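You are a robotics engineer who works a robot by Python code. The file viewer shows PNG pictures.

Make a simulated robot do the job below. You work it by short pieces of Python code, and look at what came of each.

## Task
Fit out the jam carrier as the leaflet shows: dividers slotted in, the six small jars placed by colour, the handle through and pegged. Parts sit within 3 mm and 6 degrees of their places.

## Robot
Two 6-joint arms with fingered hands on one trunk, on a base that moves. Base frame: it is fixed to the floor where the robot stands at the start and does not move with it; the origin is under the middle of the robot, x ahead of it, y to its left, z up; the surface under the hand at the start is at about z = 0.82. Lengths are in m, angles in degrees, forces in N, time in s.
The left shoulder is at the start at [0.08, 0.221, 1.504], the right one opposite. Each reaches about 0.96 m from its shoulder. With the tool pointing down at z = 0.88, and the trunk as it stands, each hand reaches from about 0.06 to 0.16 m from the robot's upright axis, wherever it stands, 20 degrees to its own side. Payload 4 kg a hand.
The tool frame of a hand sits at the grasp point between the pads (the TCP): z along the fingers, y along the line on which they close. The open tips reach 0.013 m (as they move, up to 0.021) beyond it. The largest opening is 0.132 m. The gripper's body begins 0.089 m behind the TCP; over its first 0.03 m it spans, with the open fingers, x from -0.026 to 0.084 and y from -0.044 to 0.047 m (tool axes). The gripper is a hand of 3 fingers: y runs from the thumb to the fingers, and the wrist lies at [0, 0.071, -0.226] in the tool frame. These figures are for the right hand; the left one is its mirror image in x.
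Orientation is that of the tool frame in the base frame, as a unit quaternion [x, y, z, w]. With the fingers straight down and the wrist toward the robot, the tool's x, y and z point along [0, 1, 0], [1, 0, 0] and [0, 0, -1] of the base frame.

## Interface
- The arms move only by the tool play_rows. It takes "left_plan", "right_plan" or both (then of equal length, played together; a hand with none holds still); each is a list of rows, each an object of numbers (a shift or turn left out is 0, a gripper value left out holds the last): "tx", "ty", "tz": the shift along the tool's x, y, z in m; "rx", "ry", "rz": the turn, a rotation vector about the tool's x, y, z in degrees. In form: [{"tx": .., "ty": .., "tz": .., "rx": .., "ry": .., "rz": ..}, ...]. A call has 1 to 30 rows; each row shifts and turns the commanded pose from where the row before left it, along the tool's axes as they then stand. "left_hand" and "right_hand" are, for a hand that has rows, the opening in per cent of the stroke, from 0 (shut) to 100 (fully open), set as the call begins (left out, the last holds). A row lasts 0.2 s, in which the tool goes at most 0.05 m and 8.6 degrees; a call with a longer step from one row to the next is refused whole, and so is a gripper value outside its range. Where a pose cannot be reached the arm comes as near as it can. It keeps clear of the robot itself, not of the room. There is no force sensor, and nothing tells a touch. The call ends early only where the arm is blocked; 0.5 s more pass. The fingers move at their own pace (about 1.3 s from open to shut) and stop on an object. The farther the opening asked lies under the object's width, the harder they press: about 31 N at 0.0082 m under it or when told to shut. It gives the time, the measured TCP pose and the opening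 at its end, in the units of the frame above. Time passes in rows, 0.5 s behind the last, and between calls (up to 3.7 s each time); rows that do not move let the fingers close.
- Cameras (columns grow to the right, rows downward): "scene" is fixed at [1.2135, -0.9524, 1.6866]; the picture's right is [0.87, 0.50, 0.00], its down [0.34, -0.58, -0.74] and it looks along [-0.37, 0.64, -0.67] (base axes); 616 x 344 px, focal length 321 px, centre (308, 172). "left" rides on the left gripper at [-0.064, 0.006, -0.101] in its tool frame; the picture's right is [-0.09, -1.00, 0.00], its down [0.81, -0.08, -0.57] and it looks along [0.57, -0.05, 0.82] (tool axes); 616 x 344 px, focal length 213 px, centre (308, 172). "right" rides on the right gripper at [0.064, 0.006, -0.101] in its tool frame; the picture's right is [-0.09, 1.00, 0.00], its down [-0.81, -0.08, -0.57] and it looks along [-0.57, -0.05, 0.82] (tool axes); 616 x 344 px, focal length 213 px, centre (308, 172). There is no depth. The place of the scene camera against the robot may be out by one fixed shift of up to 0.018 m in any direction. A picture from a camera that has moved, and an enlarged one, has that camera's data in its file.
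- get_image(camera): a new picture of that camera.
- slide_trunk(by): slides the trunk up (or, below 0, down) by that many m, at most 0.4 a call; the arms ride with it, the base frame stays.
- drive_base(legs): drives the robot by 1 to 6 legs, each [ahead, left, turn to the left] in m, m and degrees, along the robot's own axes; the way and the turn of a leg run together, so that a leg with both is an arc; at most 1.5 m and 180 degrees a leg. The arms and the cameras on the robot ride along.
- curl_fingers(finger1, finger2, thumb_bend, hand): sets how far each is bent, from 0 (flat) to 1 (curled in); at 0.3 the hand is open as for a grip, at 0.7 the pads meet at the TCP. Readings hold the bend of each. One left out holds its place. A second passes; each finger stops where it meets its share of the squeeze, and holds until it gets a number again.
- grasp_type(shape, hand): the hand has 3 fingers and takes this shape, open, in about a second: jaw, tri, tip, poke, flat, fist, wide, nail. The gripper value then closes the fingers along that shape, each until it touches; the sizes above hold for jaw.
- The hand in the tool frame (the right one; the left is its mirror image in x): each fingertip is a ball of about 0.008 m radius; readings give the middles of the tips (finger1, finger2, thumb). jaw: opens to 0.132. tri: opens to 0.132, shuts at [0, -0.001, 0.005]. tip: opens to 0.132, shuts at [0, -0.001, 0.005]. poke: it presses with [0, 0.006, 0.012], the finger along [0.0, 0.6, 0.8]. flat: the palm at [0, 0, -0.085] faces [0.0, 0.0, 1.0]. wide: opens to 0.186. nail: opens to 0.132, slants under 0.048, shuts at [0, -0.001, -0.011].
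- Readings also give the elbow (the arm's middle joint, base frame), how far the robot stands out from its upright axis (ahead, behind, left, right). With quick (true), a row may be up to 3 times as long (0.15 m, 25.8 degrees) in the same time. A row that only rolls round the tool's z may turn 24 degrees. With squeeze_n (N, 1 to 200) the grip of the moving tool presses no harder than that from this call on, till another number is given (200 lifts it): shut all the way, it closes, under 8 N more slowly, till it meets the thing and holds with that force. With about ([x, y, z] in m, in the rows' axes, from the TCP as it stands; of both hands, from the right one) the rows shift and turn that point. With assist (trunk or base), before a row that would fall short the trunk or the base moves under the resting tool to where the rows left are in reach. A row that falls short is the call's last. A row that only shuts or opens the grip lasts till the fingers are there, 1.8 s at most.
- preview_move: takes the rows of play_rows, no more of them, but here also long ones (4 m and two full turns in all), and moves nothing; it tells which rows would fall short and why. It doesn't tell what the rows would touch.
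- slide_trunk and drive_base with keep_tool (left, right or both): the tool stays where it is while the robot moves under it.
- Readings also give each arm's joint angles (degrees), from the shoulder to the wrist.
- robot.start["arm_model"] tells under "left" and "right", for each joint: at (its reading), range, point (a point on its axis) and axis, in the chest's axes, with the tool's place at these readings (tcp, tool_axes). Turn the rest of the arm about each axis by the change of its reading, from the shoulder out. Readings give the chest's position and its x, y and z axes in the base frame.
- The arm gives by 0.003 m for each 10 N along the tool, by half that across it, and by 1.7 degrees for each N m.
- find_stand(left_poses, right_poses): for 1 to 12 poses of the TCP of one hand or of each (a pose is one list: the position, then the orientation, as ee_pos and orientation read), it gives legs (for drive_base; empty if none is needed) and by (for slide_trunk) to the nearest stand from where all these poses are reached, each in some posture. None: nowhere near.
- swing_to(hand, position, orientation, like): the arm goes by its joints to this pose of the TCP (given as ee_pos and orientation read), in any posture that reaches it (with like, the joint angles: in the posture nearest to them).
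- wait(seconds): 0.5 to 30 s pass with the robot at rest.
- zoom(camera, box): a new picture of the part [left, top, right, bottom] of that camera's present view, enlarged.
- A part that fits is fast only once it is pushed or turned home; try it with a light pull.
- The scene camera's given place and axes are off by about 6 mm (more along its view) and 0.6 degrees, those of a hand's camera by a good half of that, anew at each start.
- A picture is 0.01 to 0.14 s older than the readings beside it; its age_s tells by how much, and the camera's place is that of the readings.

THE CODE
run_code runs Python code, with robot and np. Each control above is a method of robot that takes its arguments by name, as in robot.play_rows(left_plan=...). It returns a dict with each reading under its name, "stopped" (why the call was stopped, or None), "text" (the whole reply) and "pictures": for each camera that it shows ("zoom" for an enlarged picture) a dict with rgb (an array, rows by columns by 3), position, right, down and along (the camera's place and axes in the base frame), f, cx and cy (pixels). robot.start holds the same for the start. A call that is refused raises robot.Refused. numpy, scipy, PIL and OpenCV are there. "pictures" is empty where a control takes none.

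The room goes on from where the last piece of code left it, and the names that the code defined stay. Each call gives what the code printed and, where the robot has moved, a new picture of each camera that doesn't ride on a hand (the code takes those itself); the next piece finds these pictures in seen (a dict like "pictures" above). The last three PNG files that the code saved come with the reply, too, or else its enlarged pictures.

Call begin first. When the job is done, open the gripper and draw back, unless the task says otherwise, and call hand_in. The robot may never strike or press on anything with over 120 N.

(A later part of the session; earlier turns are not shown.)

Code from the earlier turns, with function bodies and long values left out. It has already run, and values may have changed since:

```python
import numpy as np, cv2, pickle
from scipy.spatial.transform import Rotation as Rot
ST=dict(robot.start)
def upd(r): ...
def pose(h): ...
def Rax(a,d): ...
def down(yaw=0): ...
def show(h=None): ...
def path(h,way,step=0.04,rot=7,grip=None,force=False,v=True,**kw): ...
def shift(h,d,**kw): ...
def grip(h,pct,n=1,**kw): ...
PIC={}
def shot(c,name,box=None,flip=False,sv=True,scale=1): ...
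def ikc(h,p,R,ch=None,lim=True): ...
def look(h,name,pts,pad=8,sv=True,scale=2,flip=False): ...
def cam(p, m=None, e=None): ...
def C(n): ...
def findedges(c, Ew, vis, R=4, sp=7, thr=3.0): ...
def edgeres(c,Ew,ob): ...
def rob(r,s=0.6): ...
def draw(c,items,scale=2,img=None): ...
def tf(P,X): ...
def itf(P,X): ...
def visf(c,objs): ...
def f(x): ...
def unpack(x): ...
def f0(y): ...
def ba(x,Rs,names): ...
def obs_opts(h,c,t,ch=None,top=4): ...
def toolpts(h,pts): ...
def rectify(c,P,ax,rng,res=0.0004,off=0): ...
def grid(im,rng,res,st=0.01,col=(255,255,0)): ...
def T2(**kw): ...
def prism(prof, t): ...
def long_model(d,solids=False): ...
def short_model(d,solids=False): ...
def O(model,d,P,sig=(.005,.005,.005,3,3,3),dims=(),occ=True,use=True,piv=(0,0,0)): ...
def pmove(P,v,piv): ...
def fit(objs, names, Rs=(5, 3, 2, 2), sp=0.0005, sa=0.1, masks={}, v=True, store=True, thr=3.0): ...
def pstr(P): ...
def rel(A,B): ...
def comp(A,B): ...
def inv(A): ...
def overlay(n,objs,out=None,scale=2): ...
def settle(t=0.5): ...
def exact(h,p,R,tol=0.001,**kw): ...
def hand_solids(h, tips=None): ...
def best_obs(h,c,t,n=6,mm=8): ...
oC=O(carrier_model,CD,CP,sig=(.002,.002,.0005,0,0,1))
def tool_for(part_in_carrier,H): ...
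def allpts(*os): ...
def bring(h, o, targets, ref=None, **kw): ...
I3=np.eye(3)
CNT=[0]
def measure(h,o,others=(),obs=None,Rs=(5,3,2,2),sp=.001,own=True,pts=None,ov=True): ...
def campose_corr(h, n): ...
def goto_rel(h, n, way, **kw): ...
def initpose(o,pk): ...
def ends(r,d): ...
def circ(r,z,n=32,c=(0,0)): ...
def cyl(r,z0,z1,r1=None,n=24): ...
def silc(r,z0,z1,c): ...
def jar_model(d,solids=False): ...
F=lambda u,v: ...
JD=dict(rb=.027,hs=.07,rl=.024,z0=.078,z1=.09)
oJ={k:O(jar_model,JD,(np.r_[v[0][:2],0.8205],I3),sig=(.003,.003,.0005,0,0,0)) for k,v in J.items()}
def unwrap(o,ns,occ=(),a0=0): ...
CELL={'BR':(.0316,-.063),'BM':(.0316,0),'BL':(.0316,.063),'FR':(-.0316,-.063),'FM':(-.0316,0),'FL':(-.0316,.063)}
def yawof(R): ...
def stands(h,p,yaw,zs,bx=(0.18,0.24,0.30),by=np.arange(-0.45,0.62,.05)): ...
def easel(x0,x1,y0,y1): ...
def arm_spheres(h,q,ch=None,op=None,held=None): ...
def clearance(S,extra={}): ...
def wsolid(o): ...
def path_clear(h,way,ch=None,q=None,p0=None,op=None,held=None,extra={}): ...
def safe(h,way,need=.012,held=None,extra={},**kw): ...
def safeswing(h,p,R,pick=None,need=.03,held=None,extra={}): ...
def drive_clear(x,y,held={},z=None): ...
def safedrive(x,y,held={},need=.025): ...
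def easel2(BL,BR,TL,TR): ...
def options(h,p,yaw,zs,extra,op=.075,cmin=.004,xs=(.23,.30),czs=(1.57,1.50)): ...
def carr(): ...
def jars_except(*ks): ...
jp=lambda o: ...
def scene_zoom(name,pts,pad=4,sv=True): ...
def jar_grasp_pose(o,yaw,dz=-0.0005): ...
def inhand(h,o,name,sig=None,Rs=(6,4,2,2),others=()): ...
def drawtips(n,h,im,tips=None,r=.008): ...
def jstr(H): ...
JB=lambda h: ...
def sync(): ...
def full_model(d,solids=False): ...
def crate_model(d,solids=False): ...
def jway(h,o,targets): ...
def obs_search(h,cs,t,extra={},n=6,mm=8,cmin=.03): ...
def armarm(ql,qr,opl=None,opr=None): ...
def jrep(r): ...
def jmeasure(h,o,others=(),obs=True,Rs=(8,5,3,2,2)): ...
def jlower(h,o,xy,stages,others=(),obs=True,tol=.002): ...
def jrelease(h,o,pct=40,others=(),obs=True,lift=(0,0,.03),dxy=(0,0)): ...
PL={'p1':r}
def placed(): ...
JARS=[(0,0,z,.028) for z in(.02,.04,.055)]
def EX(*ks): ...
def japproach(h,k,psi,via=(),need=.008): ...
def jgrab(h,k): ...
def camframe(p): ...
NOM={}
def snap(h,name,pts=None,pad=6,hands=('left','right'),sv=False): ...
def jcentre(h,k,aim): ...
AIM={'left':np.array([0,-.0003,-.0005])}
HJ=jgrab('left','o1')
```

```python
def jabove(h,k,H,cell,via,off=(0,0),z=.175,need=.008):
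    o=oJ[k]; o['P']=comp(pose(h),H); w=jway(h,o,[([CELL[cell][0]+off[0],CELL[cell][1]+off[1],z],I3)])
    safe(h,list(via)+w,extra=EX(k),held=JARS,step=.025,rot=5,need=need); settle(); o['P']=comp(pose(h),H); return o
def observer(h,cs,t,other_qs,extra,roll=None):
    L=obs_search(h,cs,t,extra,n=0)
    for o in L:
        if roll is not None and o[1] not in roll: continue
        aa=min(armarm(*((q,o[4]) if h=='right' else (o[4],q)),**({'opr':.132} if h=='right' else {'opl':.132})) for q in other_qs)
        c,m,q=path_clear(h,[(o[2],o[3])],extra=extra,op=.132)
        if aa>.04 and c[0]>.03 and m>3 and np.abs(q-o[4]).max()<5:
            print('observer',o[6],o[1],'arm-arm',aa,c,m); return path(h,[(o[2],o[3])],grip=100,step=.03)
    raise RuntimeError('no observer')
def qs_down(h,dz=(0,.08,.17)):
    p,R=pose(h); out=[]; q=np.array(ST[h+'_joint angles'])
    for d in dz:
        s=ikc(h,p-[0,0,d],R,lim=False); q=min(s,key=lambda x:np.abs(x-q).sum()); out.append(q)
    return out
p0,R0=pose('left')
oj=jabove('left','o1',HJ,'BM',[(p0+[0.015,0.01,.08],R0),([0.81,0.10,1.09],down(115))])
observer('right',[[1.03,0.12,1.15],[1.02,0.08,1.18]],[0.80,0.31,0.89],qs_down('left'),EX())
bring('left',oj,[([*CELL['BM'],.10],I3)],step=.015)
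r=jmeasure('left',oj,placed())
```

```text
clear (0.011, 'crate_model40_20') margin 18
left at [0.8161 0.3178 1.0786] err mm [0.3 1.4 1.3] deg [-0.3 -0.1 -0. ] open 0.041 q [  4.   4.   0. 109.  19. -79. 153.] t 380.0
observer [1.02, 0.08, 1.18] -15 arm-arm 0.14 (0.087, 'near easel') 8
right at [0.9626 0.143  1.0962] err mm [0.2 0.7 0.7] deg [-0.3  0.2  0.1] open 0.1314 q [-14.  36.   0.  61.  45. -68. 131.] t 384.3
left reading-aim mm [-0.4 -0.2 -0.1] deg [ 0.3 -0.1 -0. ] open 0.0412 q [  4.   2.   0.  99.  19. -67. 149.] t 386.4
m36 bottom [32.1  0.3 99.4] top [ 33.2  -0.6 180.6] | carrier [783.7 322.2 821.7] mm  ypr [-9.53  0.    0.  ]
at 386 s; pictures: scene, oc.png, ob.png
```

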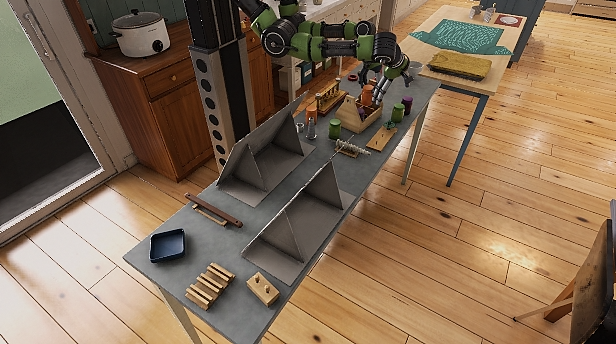

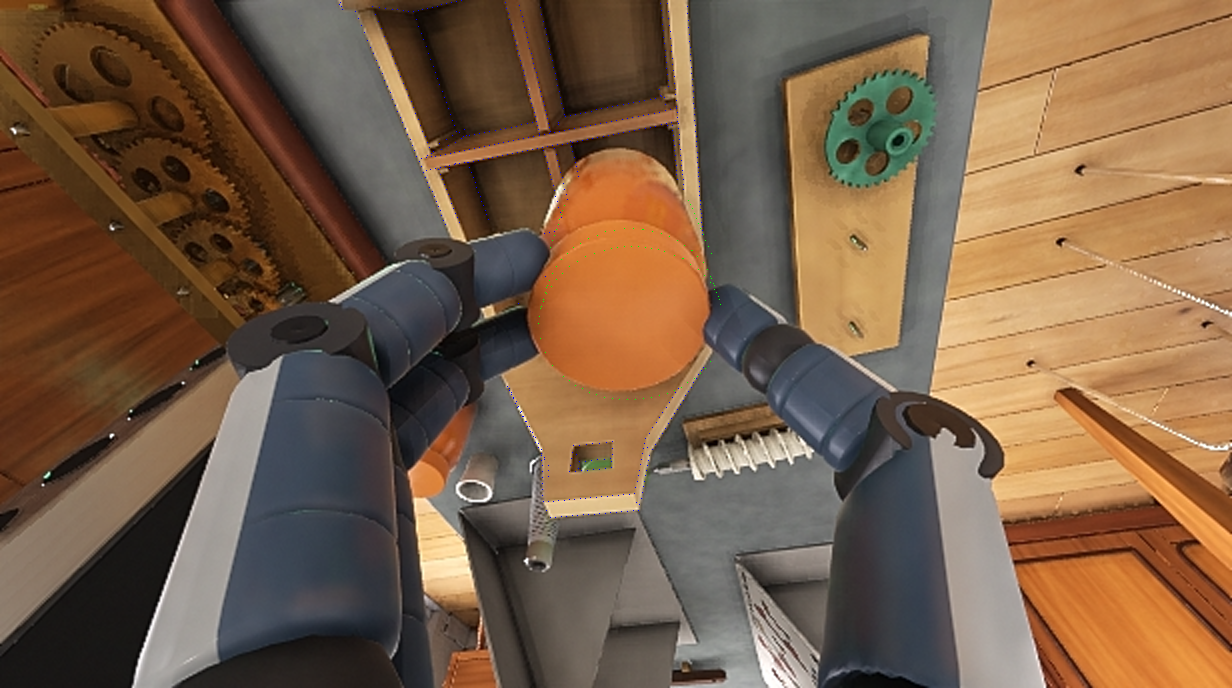

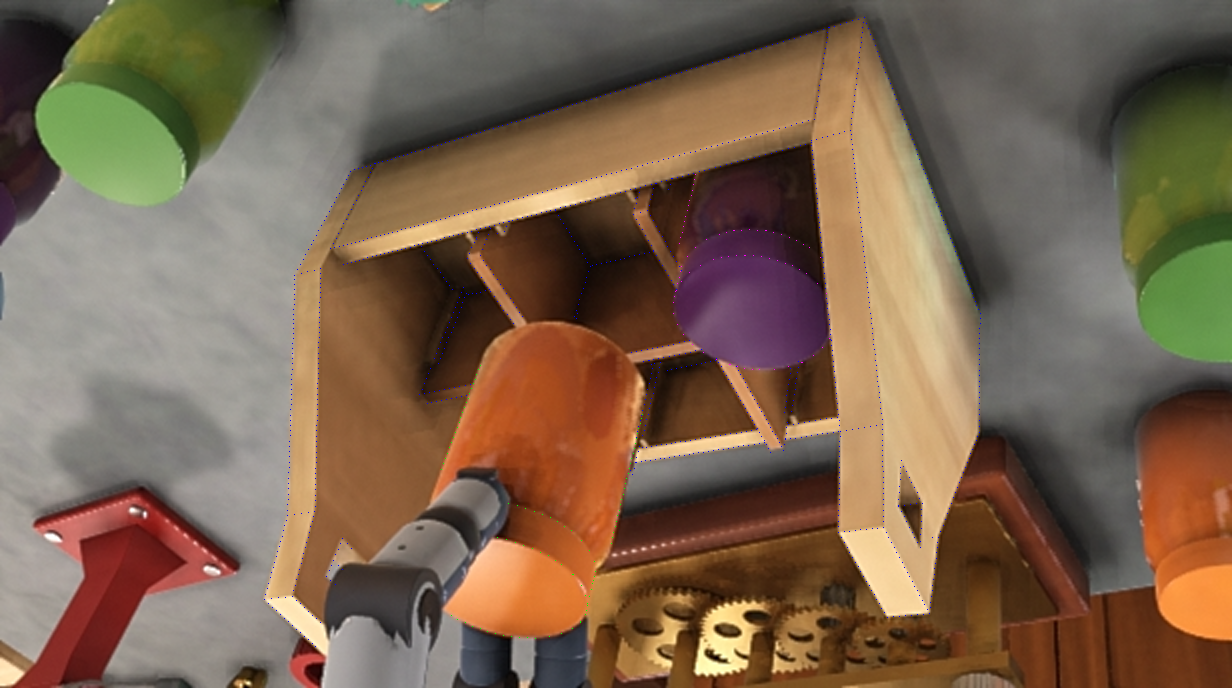

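```python
src=open('/workdir/lib7.py').read()
src=src.replace("    y=np.zeros(fr.sum())\n","    x0=np.zeros(len(sig))\n    if warm:\n        for n,g in zip(names,gi): x0[no+len(dk)+6*g:no+len(dk)+6*g+6]=PIC[n].get('e',0)\n    y=x0[fr]/sig[fr]\n").replace("store=True,thr=3.0)","store=True,thr=3.0,warm=False)")
open('/workdir/lib7.py','w').write(src); exec(src)
def heldfit(h,o,ns,others=(),Rs=(6,4,2,2)):
    own=[n for n in ns if PIC[n]['cam']==h][0]
    if 'H' in o: o['P']=comp(PIC[own]['poses'][h],o['H'])
    o['use']=False; s=o['sig']; o['sig']=np.zeros(6); fit([oC,o]+list(others),ns,sp=.001,sa=.12,Rs=(7,4,2),v=False); o['use']=True; o['sig']=s
    if 'H' in o: o['P']=comp(campose_corr(h,own),o['H'])
    fit([oC,o]+list(others),ns,sp=.001,sa=.12,Rs=Rs,v=False,warm=True)
    if 'H' in o: o['H']=rel(campose_corr(h,own),o['P'])
    return rel(oC['P'],o['P'])
def jmeasure(h,o,others=(),obs=True):
    k2='left' if h=='right' else 'right'; CNT[0]+=1; k='m%d'%CNT[0]; ns=[k+'c',k+'d']
    snap(h,k+'c'); snap(h,k+'d',JB(h),pad=2)
    if obs: snap(k2,k+'a',allpts(oC,o),pad=3); snap(k2,k+'b',jp(o),pad=3); ns+=[k+'a',k+'b']
    r=heldfit(h,o,ns,others); print(k,jrep(r),'| carrier',pstr(oC['P']),jstr(o['H']) if 'H' in o else '')
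    overlay(k+'c',[oC,o]+list(others),'oc')
    if obs: overlay(k+'a',[oC,o]+list(others),'ob')
    return r
oj['H']=HJ; r=jmeasure('left',oj,placed())
```

```text
m37 bottom [29.3  3.3 97.4] top [ 30.4   1.5 178.6] | carrier [783.7 322.6 821.6] mm  ypr [-9.54  0.    0.  ] lid top in tool [ 0.4  0.3 -0.7] mm, tilt [1.3 0.4]
at 386 s; pictures: oc.png, ob.png
```

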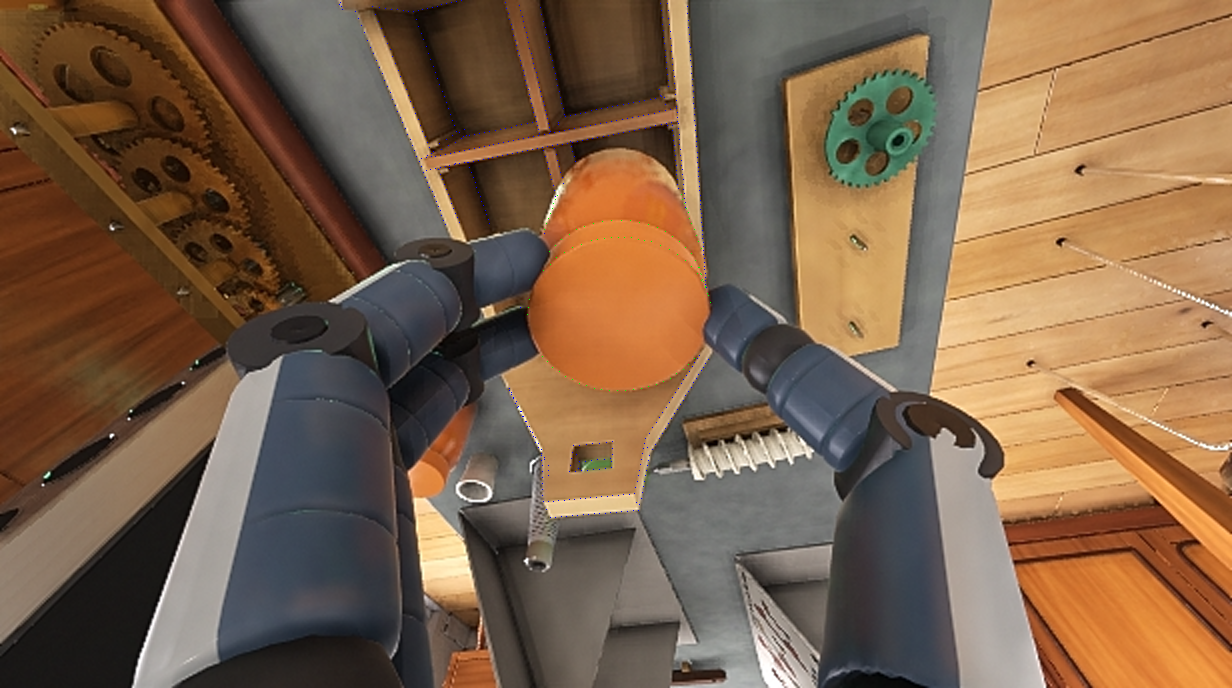

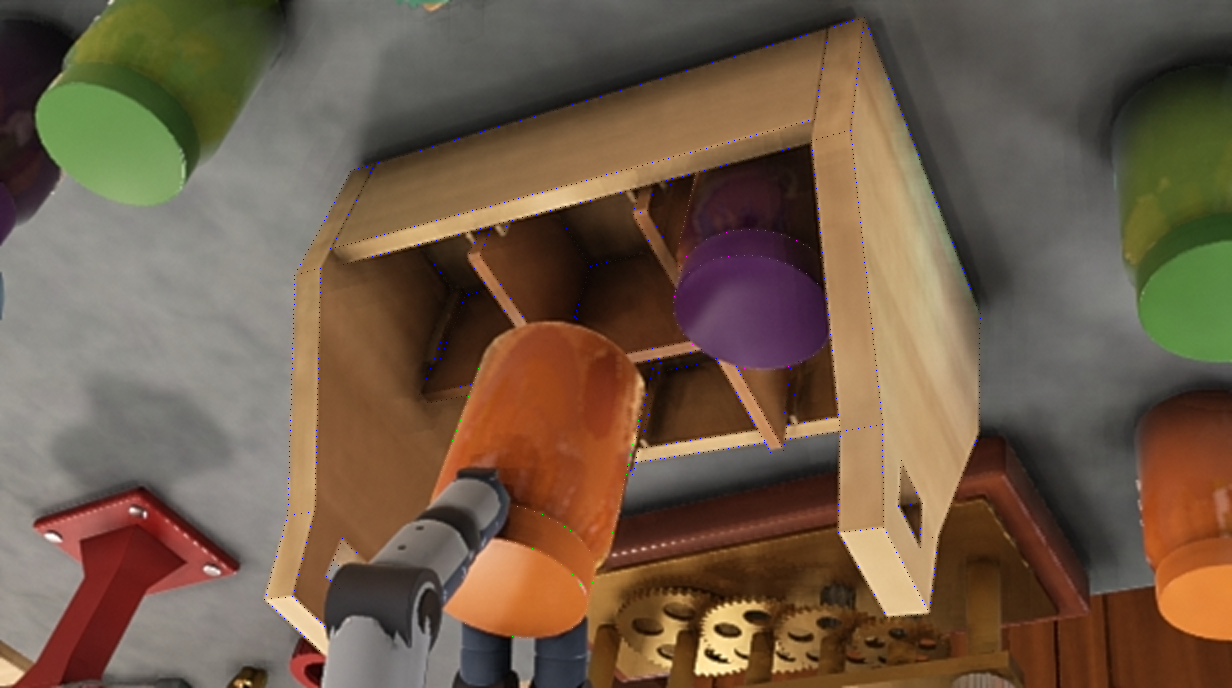

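```python
def jrelease(h,o,pct=40,others=(),obs=True,lift=(0,0,.03),dxy=(0,0),zt=.0074):
    r=rel(oC['P'],o['P']); shift(h,oC['P'][1]@np.array([*dxy,zt-r[0][2]]),step=.0015); settle()
    grip(h,pct); settle(); o.pop('H',None)
    o['P']=comp(oC['P'],(np.r_[r[0][:2]+dxy,.008],Rax('z',yawof(r[1])))); o['sig']=np.array([.002,.002,.001,.2,.2,0]); o['piv']=np.zeros(3)
    shift(h,[0,0,.014],step=.003); shift(h,oC['P'][1]@np.array(lift),step=.008); settle()
    return jmeasure(h,o,others,obs)
xy=(CELL['BM'][0]+.0003,0.)
if jlower('left',oj,xy,[(.09,.069),(.05,),(.025,),(.011,)],placed(),tol=.0022):
    PL['o1']=jrelease('left',oj,others=placed())
```

```text
left reading-aim mm [-0.  -0.   1.3] deg [ 0.   0.1 -0. ] open 0.0412 q [  4.   2.   0.  95.  22. -62. 147.] t 388.8
m38 bottom [30.7  0.  69.7] top [ 31.5  -0.2 150.9] | carrier [784.1 322.6 821.6] mm  ypr [-9.55  0.    0.  ] lid top in tool [ 0.5  0.3 -0.6] mm, tilt [ 1.1 -0.2]
left reading-aim mm [-0.6  0.8  1.1] deg [-0.1  0.3  0. ] open 0.0412 q [  5.   2.   0.  91.  23. -59. 145.] t 390.6
m39 bottom [31.5 -0.1 50.6] top [ 31.2   0.1 131.8] | carrier [784.7 322.1 821.6] mm  ypr [-9.57  0.    0.  ] lid top in tool [ 0.5  0.3 -0.7] mm, tilt [1.5 0.3]
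left reading-aim mm [ 0.2 -1.5 -1.9] deg [-0.1 -0.2  0. ] open 0.0412 q [  5.   2.   0.  86.  24. -55. 143.] t 393.0
m40 bottom [32.1 -0.9 24.3] top [ 32.5  -0.1 105.5] | carrier [785.2 321.8 821.7] mm  ypr [-9.54  0.    0.  ] lid top in tool [ 0.3  0.2 -0.9] mm, tilt [ 0.9 -0.1]
left reading-aim mm [ 0.3 -0.4 -0.3] deg [ 0.  -0.2 -0.1] open 0.0412 q [  4.   2.   0.  84.  24. -52. 142.] t 394.6
m41 bottom [33.3  0.2 11.6] top [33.2  0.1 92.8] | carrier [784.8 321.6 821.7] mm  ypr [-9.55  0.    0.  ] lid top in tool [ 0.3  0.2 -1. ] mm, tilt [ 0.9 -0.3]
left at [0.8174 0.3156 0.9111] err mm [ 0.3 -0.3  1.7] deg [-0.1 -0.1  0. ] open 0.0409 q [  4.   2.   0.  84.  25. -52. 142.] t 395.4
left open 0.0519 bend [0.54, 0.55, 0.54] tips [[-0.0114, 0.0343, 0.0051], [0.0126, 0.0334, 0.0058], [-0.0002, -0.0348, 0.0039]] None
left at [0.8175 0.3174 0.9239] err mm [ 0.9  1.3 -0.7] deg [0. 0. 0.] open 0.0524 q [  5.   2.   0.  86.  24. -54. 143.] t 398.9
left at [0.8165 0.3156 0.9541] err mm [-1.  -1.8  0.2] deg [ 0.1 -0.1  0. ] open 0.0524 q [  4.   1.   0.  92.  22. -58. 145.] t 400.3
m42 bottom [32.6 -0.6  8.3] top [32.6 -1.  89.5] | carrier [784.6 321.2 821.6] mm  ypr [-9.52  0.    0.  ]
at 401 s; pictures: scene, oc.png, ob.png
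```

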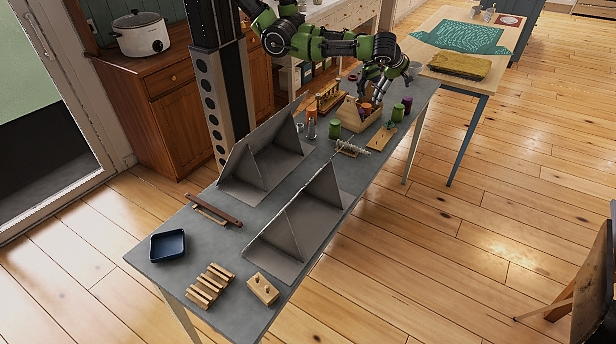

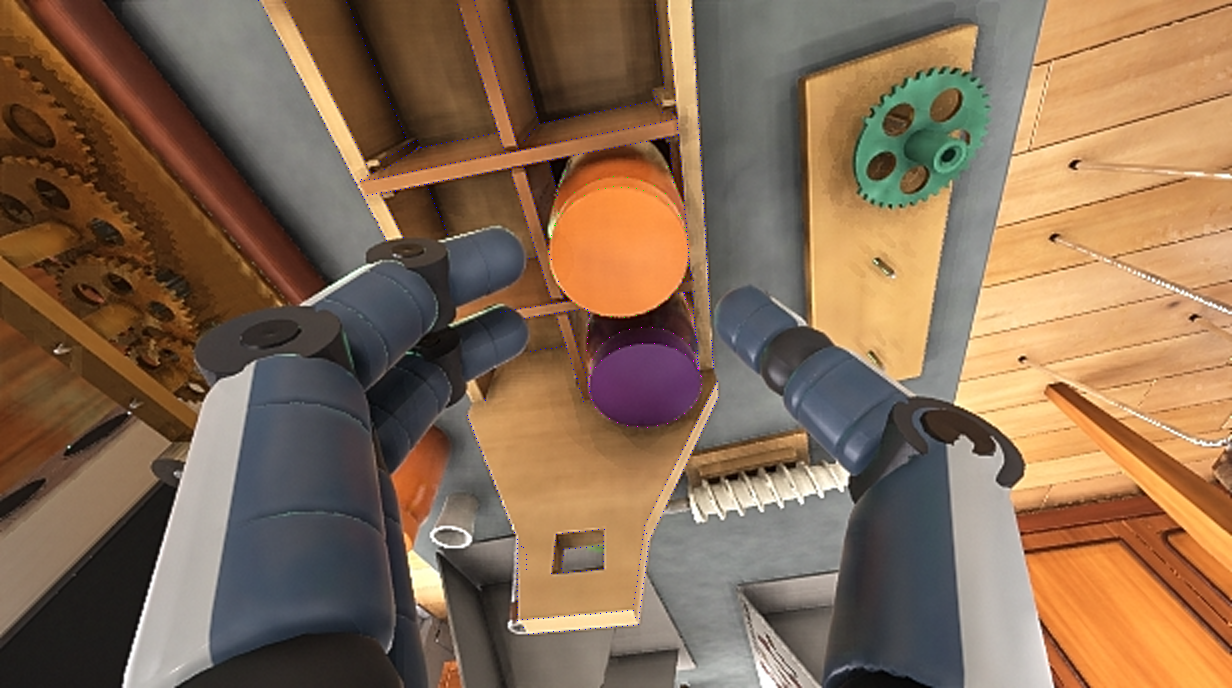

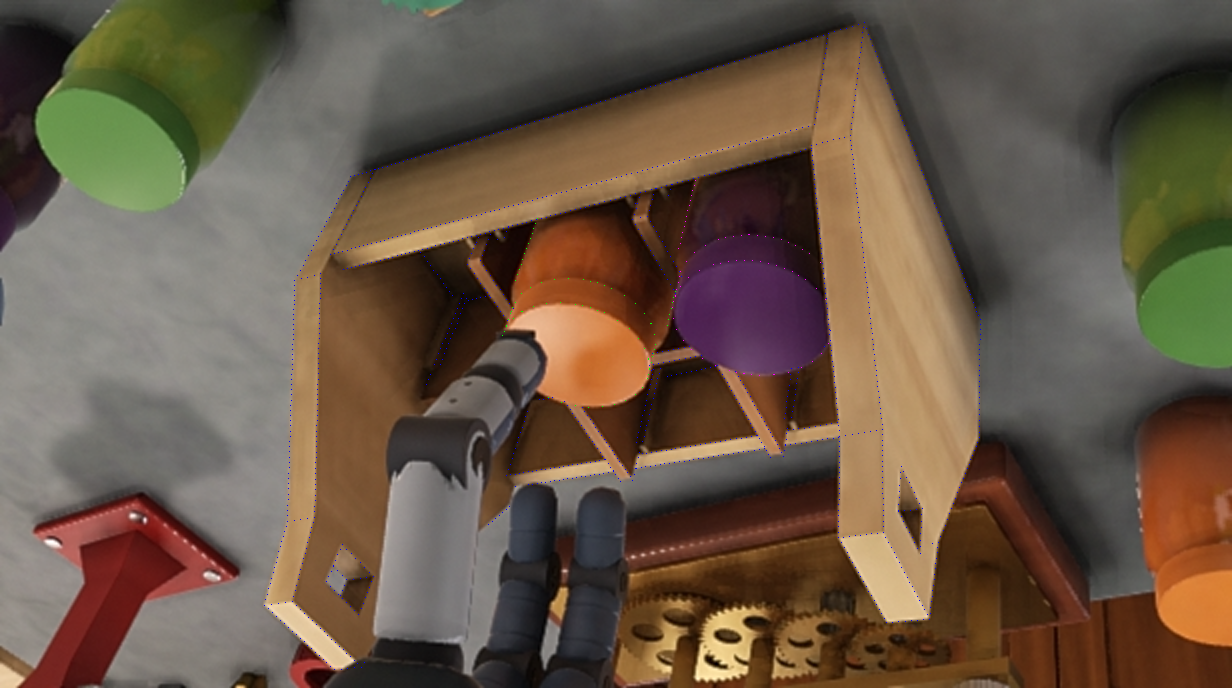

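```python
def park_right():
    x0,y0,_=ST['robot x, y, heading']; return safe('right',[([x0+.50,y0-.26,1.21],down(226))],extra=EX())
p0,R0=pose('left')
safe('left',[(tf(oC['P'],[.03,0,.21]),R0),([0.82,0.42,1.12],down(125))],extra=EX(),need=.001,grip=50)
park_right()
psi=186; pyaw=psi+yawof(oJ['g2']['P'][1]); print(pyaw,options('left',oJ['g2']['P'][0],pyaw,(.9,.95),EX('g2'),czs=(1.53,1.49),xs=(.31,),op=.066,cmin=0))
print(stands('left',tf(oC['P'],[*CELL['BL'],0]),psi-9.5,(.905,1.0,1.09),bx=(.28,.31)), ST['chest position'],ST['trunk travel left (down, up)'])
```

```text
clear (0.046, 'crate_model40_10') margin 13
left at [0.8198 0.4196 1.1205] err mm [-0.2 -0.4  0.5] deg [0.1 0.4 0.4] open 0.0651 q [  21.   13.    0.  105.   39. -103.  120.] t 403.2
clear (0.089, 'near easel') margin 6
right at [ 0.7768 -0.1655  1.2089] err mm [-2.8 -3.5 -1.1] deg [ 0.4 -0.3  0.1] open 0.1314 q [  15.   12.    0.  124.   37. -109.  140.] t 405.8
67.49999999999999 [(1.53, 0.31, 0.2, '+', 13, (0.001, 'p21')), (1.53, 0.31, 0.3, '+', 19, (0.001, 'p21')), (1.49, 0.31, 0.3, '+', 12, (0.001, 'p21')), (1.49, 0.31, 0.4, '+', 21, (0.001, 'p21'))]
{'+': {0.28: (-0.2, 0.05), 0.31: (-0.25, 0.05)}, '-': {0.28: (0.35, 0.55), 0.31: (0.35, 0.55)}} [0.2823, 0.1012, 1.5753] [-0.828, 0.012]
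at 406 s; pictures: scene
```

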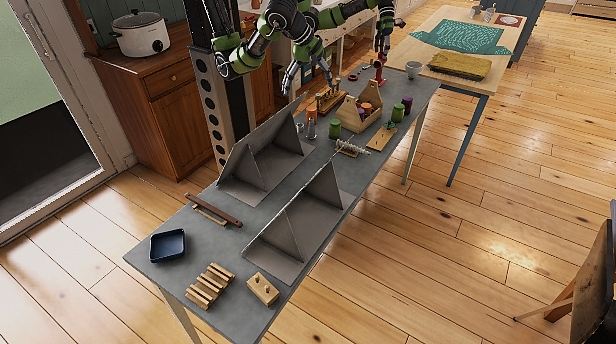

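```python
safe('left',[([0.80,0.38,1.16],down(125))],extra=EX(),grip=44)
safedrive(0.31,0.35)
r=upd(robot.slide_trunk(by=-0.055)); print(ST['chest position']); show()
H=japproach('left','g2',186,via=[([0.92,0.48,1.04],down(100)),([0.945,0.41,0.98],down(75))],need=.004)
```

```text
clear (0.134, 'crate_model40_10') margin 9
left at [0.8002 0.3803 1.161 ] err mm [0.2 0.3 1. ] deg [ 0.   0.  -0.1] open 0.0577 q [  17.   12.    0.  114.   39. -106.  127.] t 406.8
drive clear [(0.153, 'mill'), (0.122, 'near easel')]
base [0.3079, 0.3532, -0.3] None t 409.5
[0.3113, 0.3558, 1.5208]
left p [0.8292 0.634  1.105 ] z [ 0.004 -0.001 -1.   ] y [-0.576  0.817 -0.003] open 0.0583 q [  17.   12.    0.  114.   40. -106.  127.]
right p [0.8086 0.0911 1.1562] z [ 0.002  0.006 -1.   ] y [-0.691 -0.723 -0.006] open 0.1314 q [  14.   12.    0.  124.   37. -109.  140.]
clear (0.026, 'p21') margin 10
left at [0.9471 0.4084 0.9402] err mm [-0.  -0.1  0.6] deg [-0.1  0.2 -0.1] open 0.0583 q [-10.  37.   0.  47.  39. -93.  76.] t 415.0
fit [('j43a', 107, 0.44)] {}
   jar_model [947.3 407.  819.9] mm  ypr [-118.5    0.     0. ] sd [0.8  0.8  0.64 0.   0.   0.  ]
((0.002, 'p21'), 26)
left at [0.9476 0.4066 0.9007] err mm [-0.   0.9 -0.5] deg [ 0.3 -0.  -0.1] open 0.0583 q [-10.  41.   0.  33.  39. -85.  70.] t 417.2
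lid top in tool [ 0.5 -0.7 -0.5] mm, tilt [0.2 0.3]
at 418 s; pictures: scene, oc.png
```

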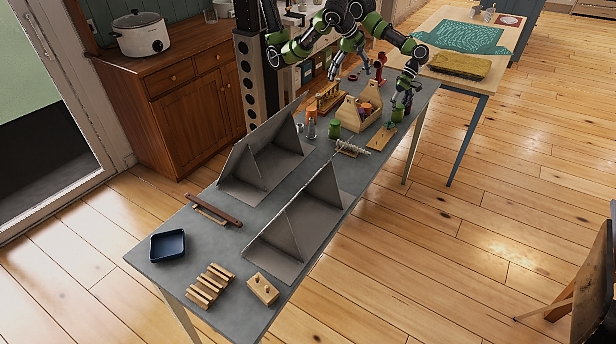

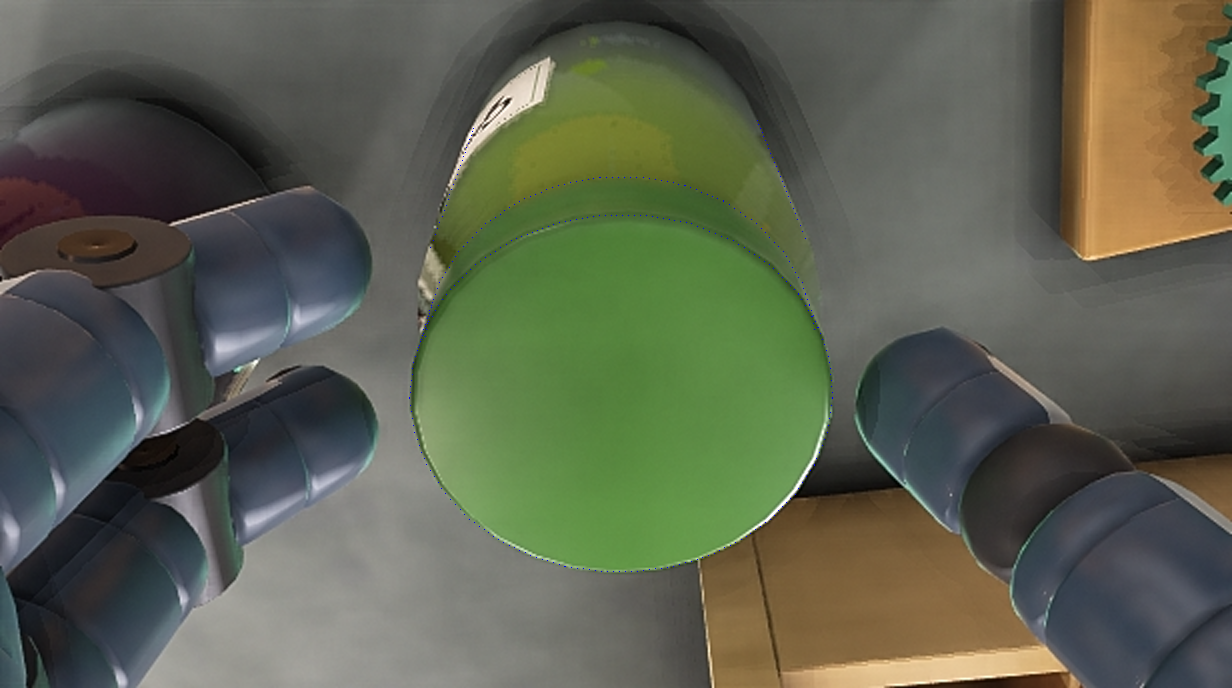

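```python
HJ=jgrab('left','g2'); oj=oJ['g2']
p0,R0=pose('left')
safe('left',[(p0+[0,0,.065],R0),([0.90,0.45,1.06],down(100)),([0.84,0.58,1.10],down(130))],extra=EX('g2'),held=JARS,step=.02,rot=5,need=.004)
r=upd(robot.slide_trunk(by=0.055)); show()
safedrive(0.28,0.0,held={'left':JARS})
oj=jabove('left','g2',HJ,'BL',[],off=(0,-.008),z=.18); oj['H']=HJ
```

```text
left open 0.0419 bend [0.58, 0.57, 0.57] tips [[-0.0116, 0.0282, 0.0051], [0.012, 0.029, 0.0046], [-0.0001, -0.0284, 0.003]] None
left at [0.9493 0.4064 0.9203] err mm [ 1.6 -0.2 -0.4] deg [0. 0. 0.] open 0.042 q [-10.  38.   0.  42.  39. -90.  74.] t 420.7
lid top in tool [ 0.5  0.8 -1. ] mm, tilt [0.3 1.1] 0.042
clear (0.025, 'p21') margin 15
left at [0.8377 0.5804 1.0998] err mm [-2.3  0.4 -0.2] deg [-0.1  0.1  0.1] open 0.0406 q [   9.   10.    0.  116.   34. -100.  135.] t 425.6
left p [0.8384 0.5809 1.1536] z [ 0.001 -0.002 -1.   ] y [-0.645  0.765 -0.002] open 0.0406 q [   9.   10.    0.  116.   34. -100.  135.]
right p [0.8087 0.0903 1.2076] z [ 0.002  0.006 -1.   ] y [-0.691 -0.723 -0.006] open 0.1314 q [  14.   12.    0.  124.   37. -109.  140.]
drive clear [(0.078, 'mill'), (0.122, 'near easel')]
base [0.2807, -0.0055, -0.5] None t 429.2
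clear (0.013, 'crate_model40_9') margin 17
left at [0.8257 0.3713 1.0774] err mm [ 0.   0.6 -4.3] deg [-0.1 -0.4  0. ] open 0.0406 q [ 23.   9.   0. 104.  17. -77. 155.] t 432.2
at 433 s; pictures: scene, oc.png
```

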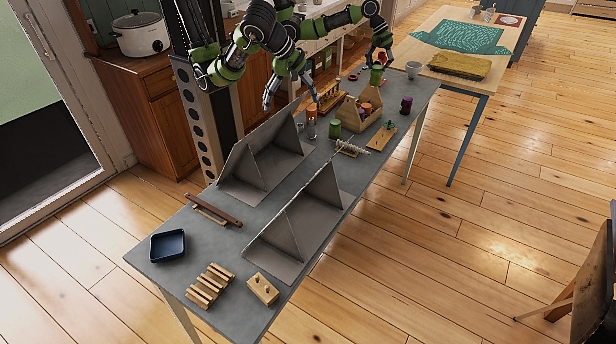

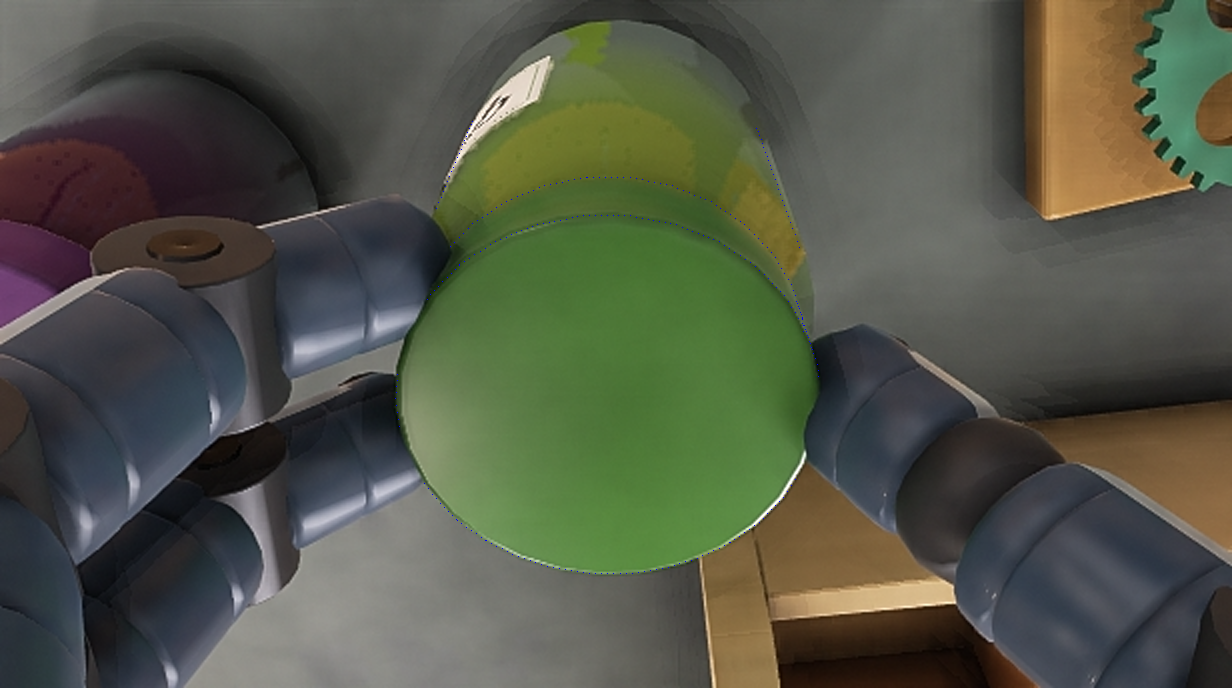

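```python
safe('right',[([0.85,0.0,1.2],down(222))],extra=EX('g2'))
observer('right',[[1.0,0.12,1.15],[0.98,0.10,1.18]],[0.81,0.34,0.89],qs_down('left'),EX('g2'))
r=jmeasure('left',oj,placed())
bring('left',oj,[([CELL['BL'][0],CELL['BL'][1]-.005,.098],I3)],step=.012)
r=jmeasure('left',oj,placed())
```

```text
clear (0.108, 'far easel') margin 7
right at [0.8487 0.0026 1.199 ] err mm [-1.3  2.6 -1. ] deg [-0.1 -0.2  0.1] open 0.1314 q [-23.  22.   0. 106.  12. -90. 165.] t 435.0
observer [0.98, 0.1, 1.18] -15 arm-arm 0.152 (0.092, 'crate_model40_21') 8
right at [0.937  0.1654 1.0947] err mm [ 2.9 -1.9  2.4] deg [-0.1  0.2 -0.1] open 0.1314 q [-28.  36.   0.  61.  30. -54. 151.] t 437.2
m45 bottom [ 31.9  57.8 174. ] top [ 32.8  56.  255.1] | carrier [784.6 321.  822. ] mm  ypr [-9.59  0.    0.  ] lid top in tool [ 0.6 -0.4 -0.1] mm, tilt [1.8 0.1]
left reading-aim mm [-1.7  2.   1.6] deg [0.2 0.2 0.4] open 0.04 q [ 24.   6.   0.  94.  20. -66. 151.] t 439.7
m46 bottom [29.  57.6 99.6] top [ 29.1  57.2 180.8] | carrier [784.4 321.3 822. ] mm  ypr [-9.53  0.    0.  ] lid top in tool [ 0.7 -0.4 -0.2] mm, tilt [1.7 0.3]
at 440 s; pictures: scene, oc.png, ob.png
```

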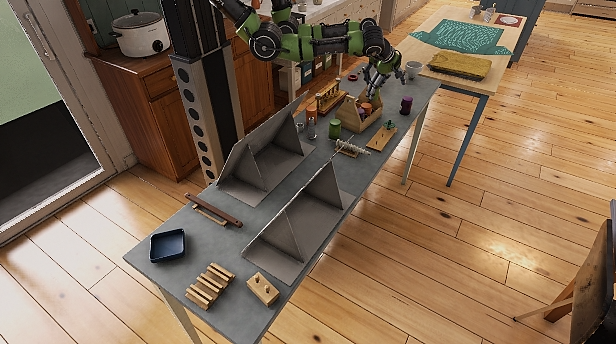

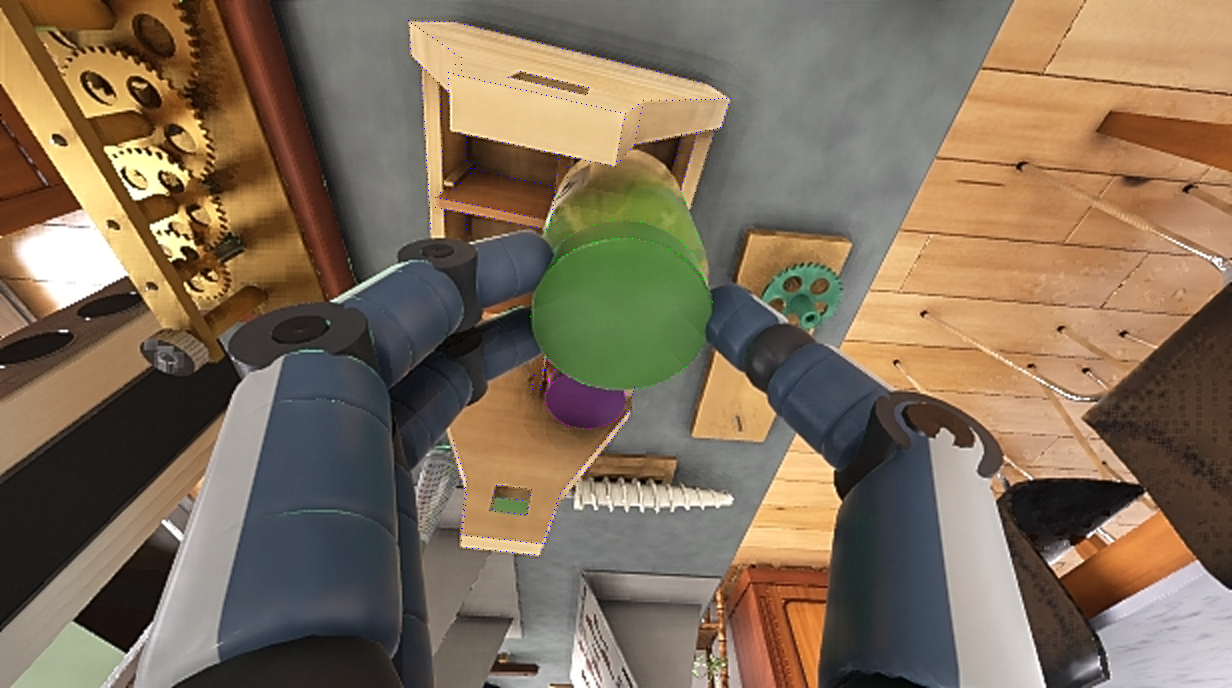

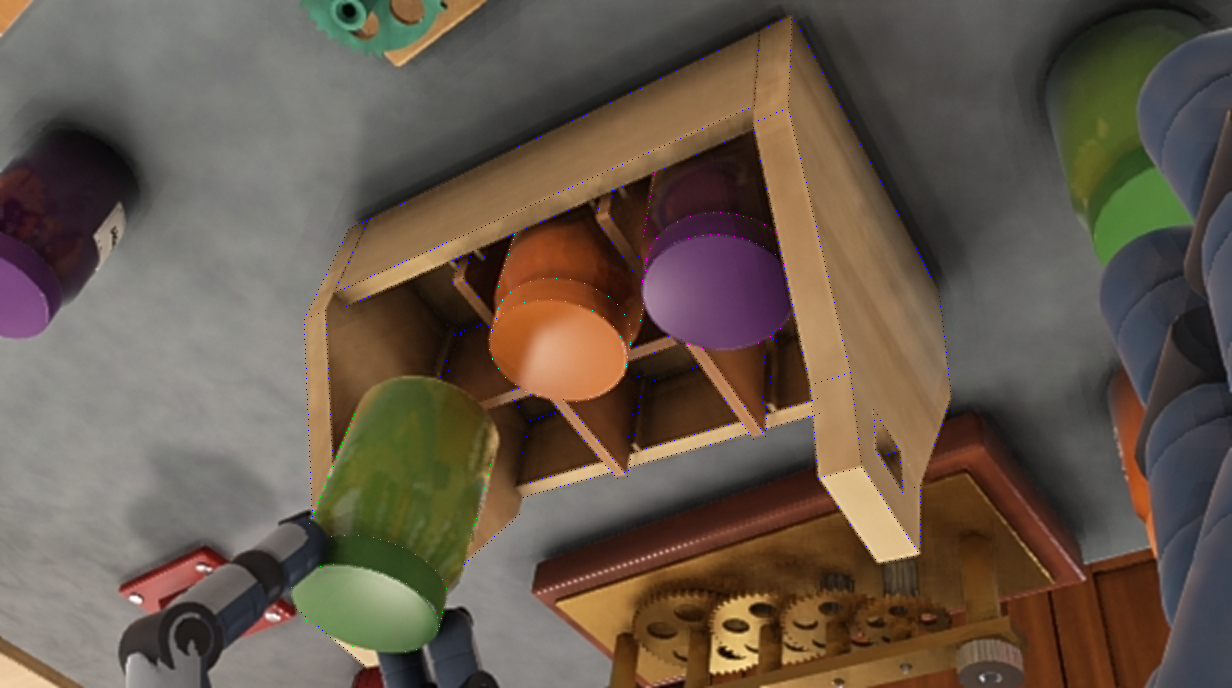

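```python
xy=(CELL['BL'][0]+.0003,CELL['BL'][1]-.0003)
if jlower('left',oj,xy,[(.088,.069),(.05,),(.025,),(.011,)],placed(),tol=.0022):
    PL['g2']=jrelease('left',oj,others=placed(),lift=(0,-.008,.03))
```

```text
left reading-aim mm [ 2.1 -1.5 -1.3] deg [-0.1 -0.  -0.1] open 0.041 q [ 24.   8.   0.  87.  22. -61. 148.] t 442.9
m47 bottom [34.7 61.7 68.3] top [ 34.2  62.9 149.5] | carrier [784.4 321.3 822.1] mm  ypr [-9.5  0.   0. ] lid top in tool [ 0.6 -0.1 -0.4] mm, tilt [1.  0.4]
off
at 443 s; pictures: scene, oc.png, ob.png
```

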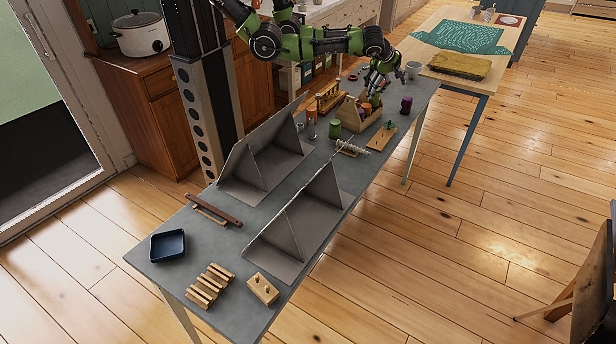

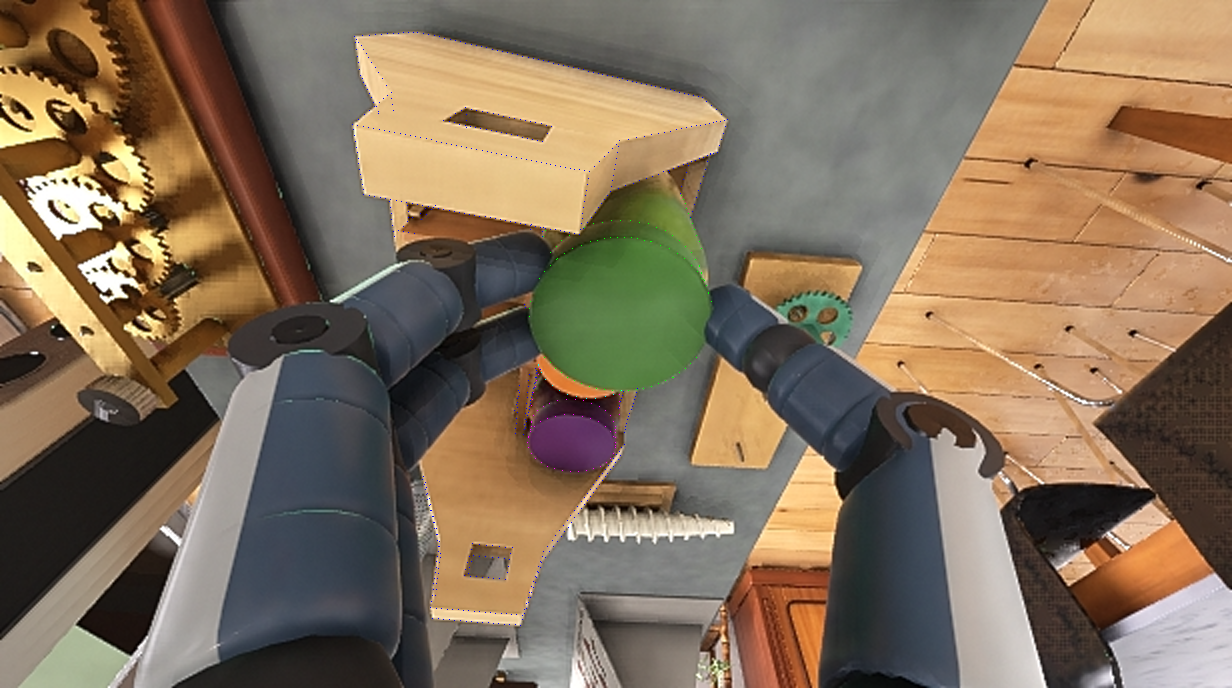

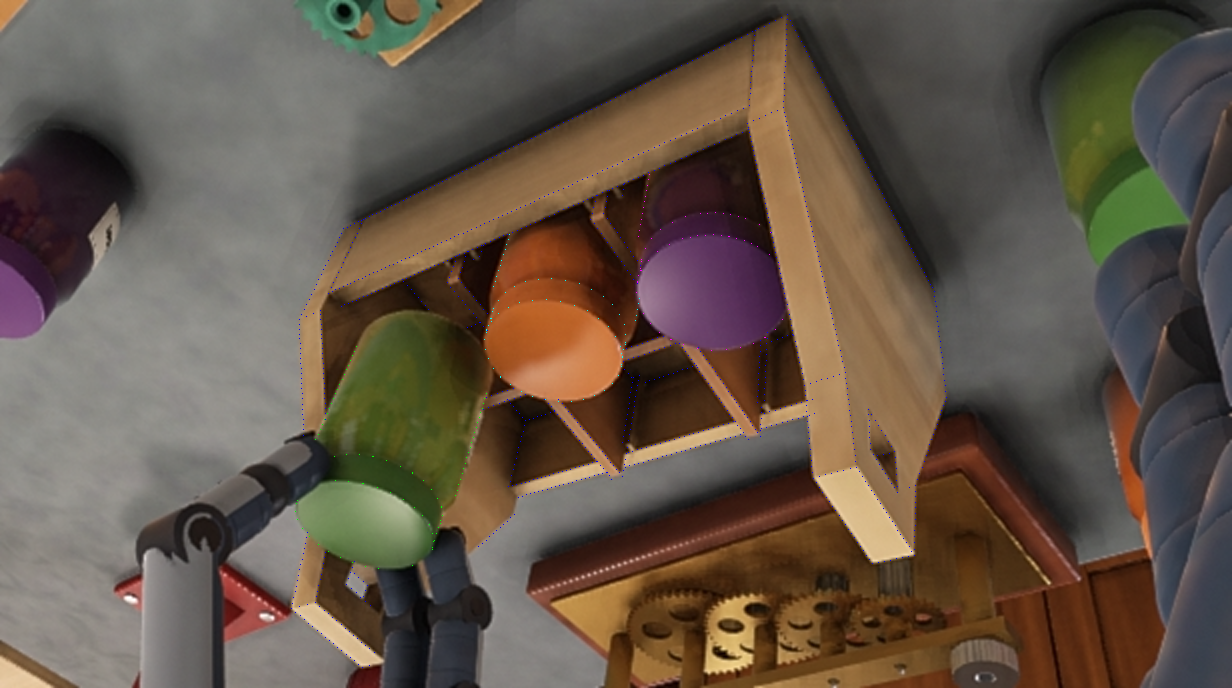

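```python
def jlower(h,o,xy,stages,others=(),obs=True,tol=.002,g=.6):
    for zs in stages:
        r=rel(oC['P'],o['P']); a=r[0][:2]+g*(np.array(xy)-r[0][:2])
        bring(h,o,[([*a,z],I3) for z in zs],step=.004,rot=1)
        r=jmeasure(h,o,others,obs)
        if np.abs(r[0]-[*xy,zs[-1]]).max()>tol or np.degrees(np.arccos(r[1][2,2]))>2: print('off'); return False
    return True
if jlower('left',oj,xy,[(.066,),(.052,),(.03,),(.011,)],placed(),tol=.0022):
    PL['g2']=jrelease('left',oj,others=placed(),lift=(0,-.008,.03))
```

```text
left reading-aim mm [ 0.1 -1.1  0.5] deg [-0.6  0.  -0. ] open 0.041 q [ 24.   7.   0.  87.  21. -60. 148.] t 444.0
m48 bottom [33.  60.5 66.5] top [ 32.9  61.4 147.7] | carrier [784.9 321.3 822.3] mm  ypr [-9.51  0.    0.  ] lid top in tool [ 0.6 -0.  -0.4] mm, tilt [0.9 0.5]
left reading-aim mm [-1.2  1.  -0.8] deg [ 0.  -0.2 -0. ] open 0.041 q [ 24.   7.   0.  85.  21. -58. 147.] t 445.6
m49 bottom [31.7 61.8 52.4] top [ 31.2  62.6 133.6] | carrier [784.8 321.3 822.3] mm  ypr [-9.55  0.    0.  ] lid top in tool [ 0.4 -0.  -0.3] mm, tilt [0.2 0.8]
left reading-aim mm [ 1.2  0.8 -0.1] deg [ 0.4 -0.1  0.1] open 0.0411 q [ 23.   8.   0.  81.  21. -54. 146.] t 447.6
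m50 bottom [32.3 62.9 29.5] top [ 32.2  62.7 110.7] | carrier [784.5 321.5 822.2] mm  ypr [-9.55  0.    0.  ] lid top in tool [ 0.3 -0.  -0.3] mm, tilt [0.  0.9]
left reading-aim mm [-0.8 -1.2  1.4] deg [-0.3  0.4 -0.5] open 0.0411 q [ 24.   8.   0.  77.  22. -52. 144.] t 449.5
m51 bottom [30.9 62.4 11.3] top [31.6 62.3 92.5] | carrier [784.6 321.4 822.1] mm  ypr [-9.5  0.   0. ] lid top in tool [ 0.7 -0.2 -0.3] mm, tilt [0.5 0.7]
left at [0.8267 0.3792 0.9115] err mm [-0.2  1.7  0.4] deg [0. 0. 0.] open 0.0412 q [ 24.   8.   0.  76.  22. -51. 144.] t 450.4
left open 0.0516 bend [0.55, 0.55, 0.54] tips [[-0.0119, 0.0326, 0.0054], [0.0119, 0.0331, 0.0051], [0.0003, -0.0347, 0.0044]] None
left at [0.8261 0.3772 0.9251] err mm [ 0.2 -1.   0.3] deg [ 0.1 -0.1  0.1] open 0.0522 q [ 24.   8.   0.  79.  21. -53. 145.] t 453.9
left at [0.825  0.3706 0.9538] err mm [ 0.2  1.3 -1.3] deg [ 0.   0.2 -0.1] open 0.0522 q [ 23.   7.   0.  85.  20. -58. 148.] t 455.1
m52 bottom [31. 62.  8.] top [30.4 61.9 89.2] | carrier [784.9 321.3 822.4] mm  ypr [-9.49  0.    0.  ]
at 456 s; pictures: scene, oc.png, ob.png
```

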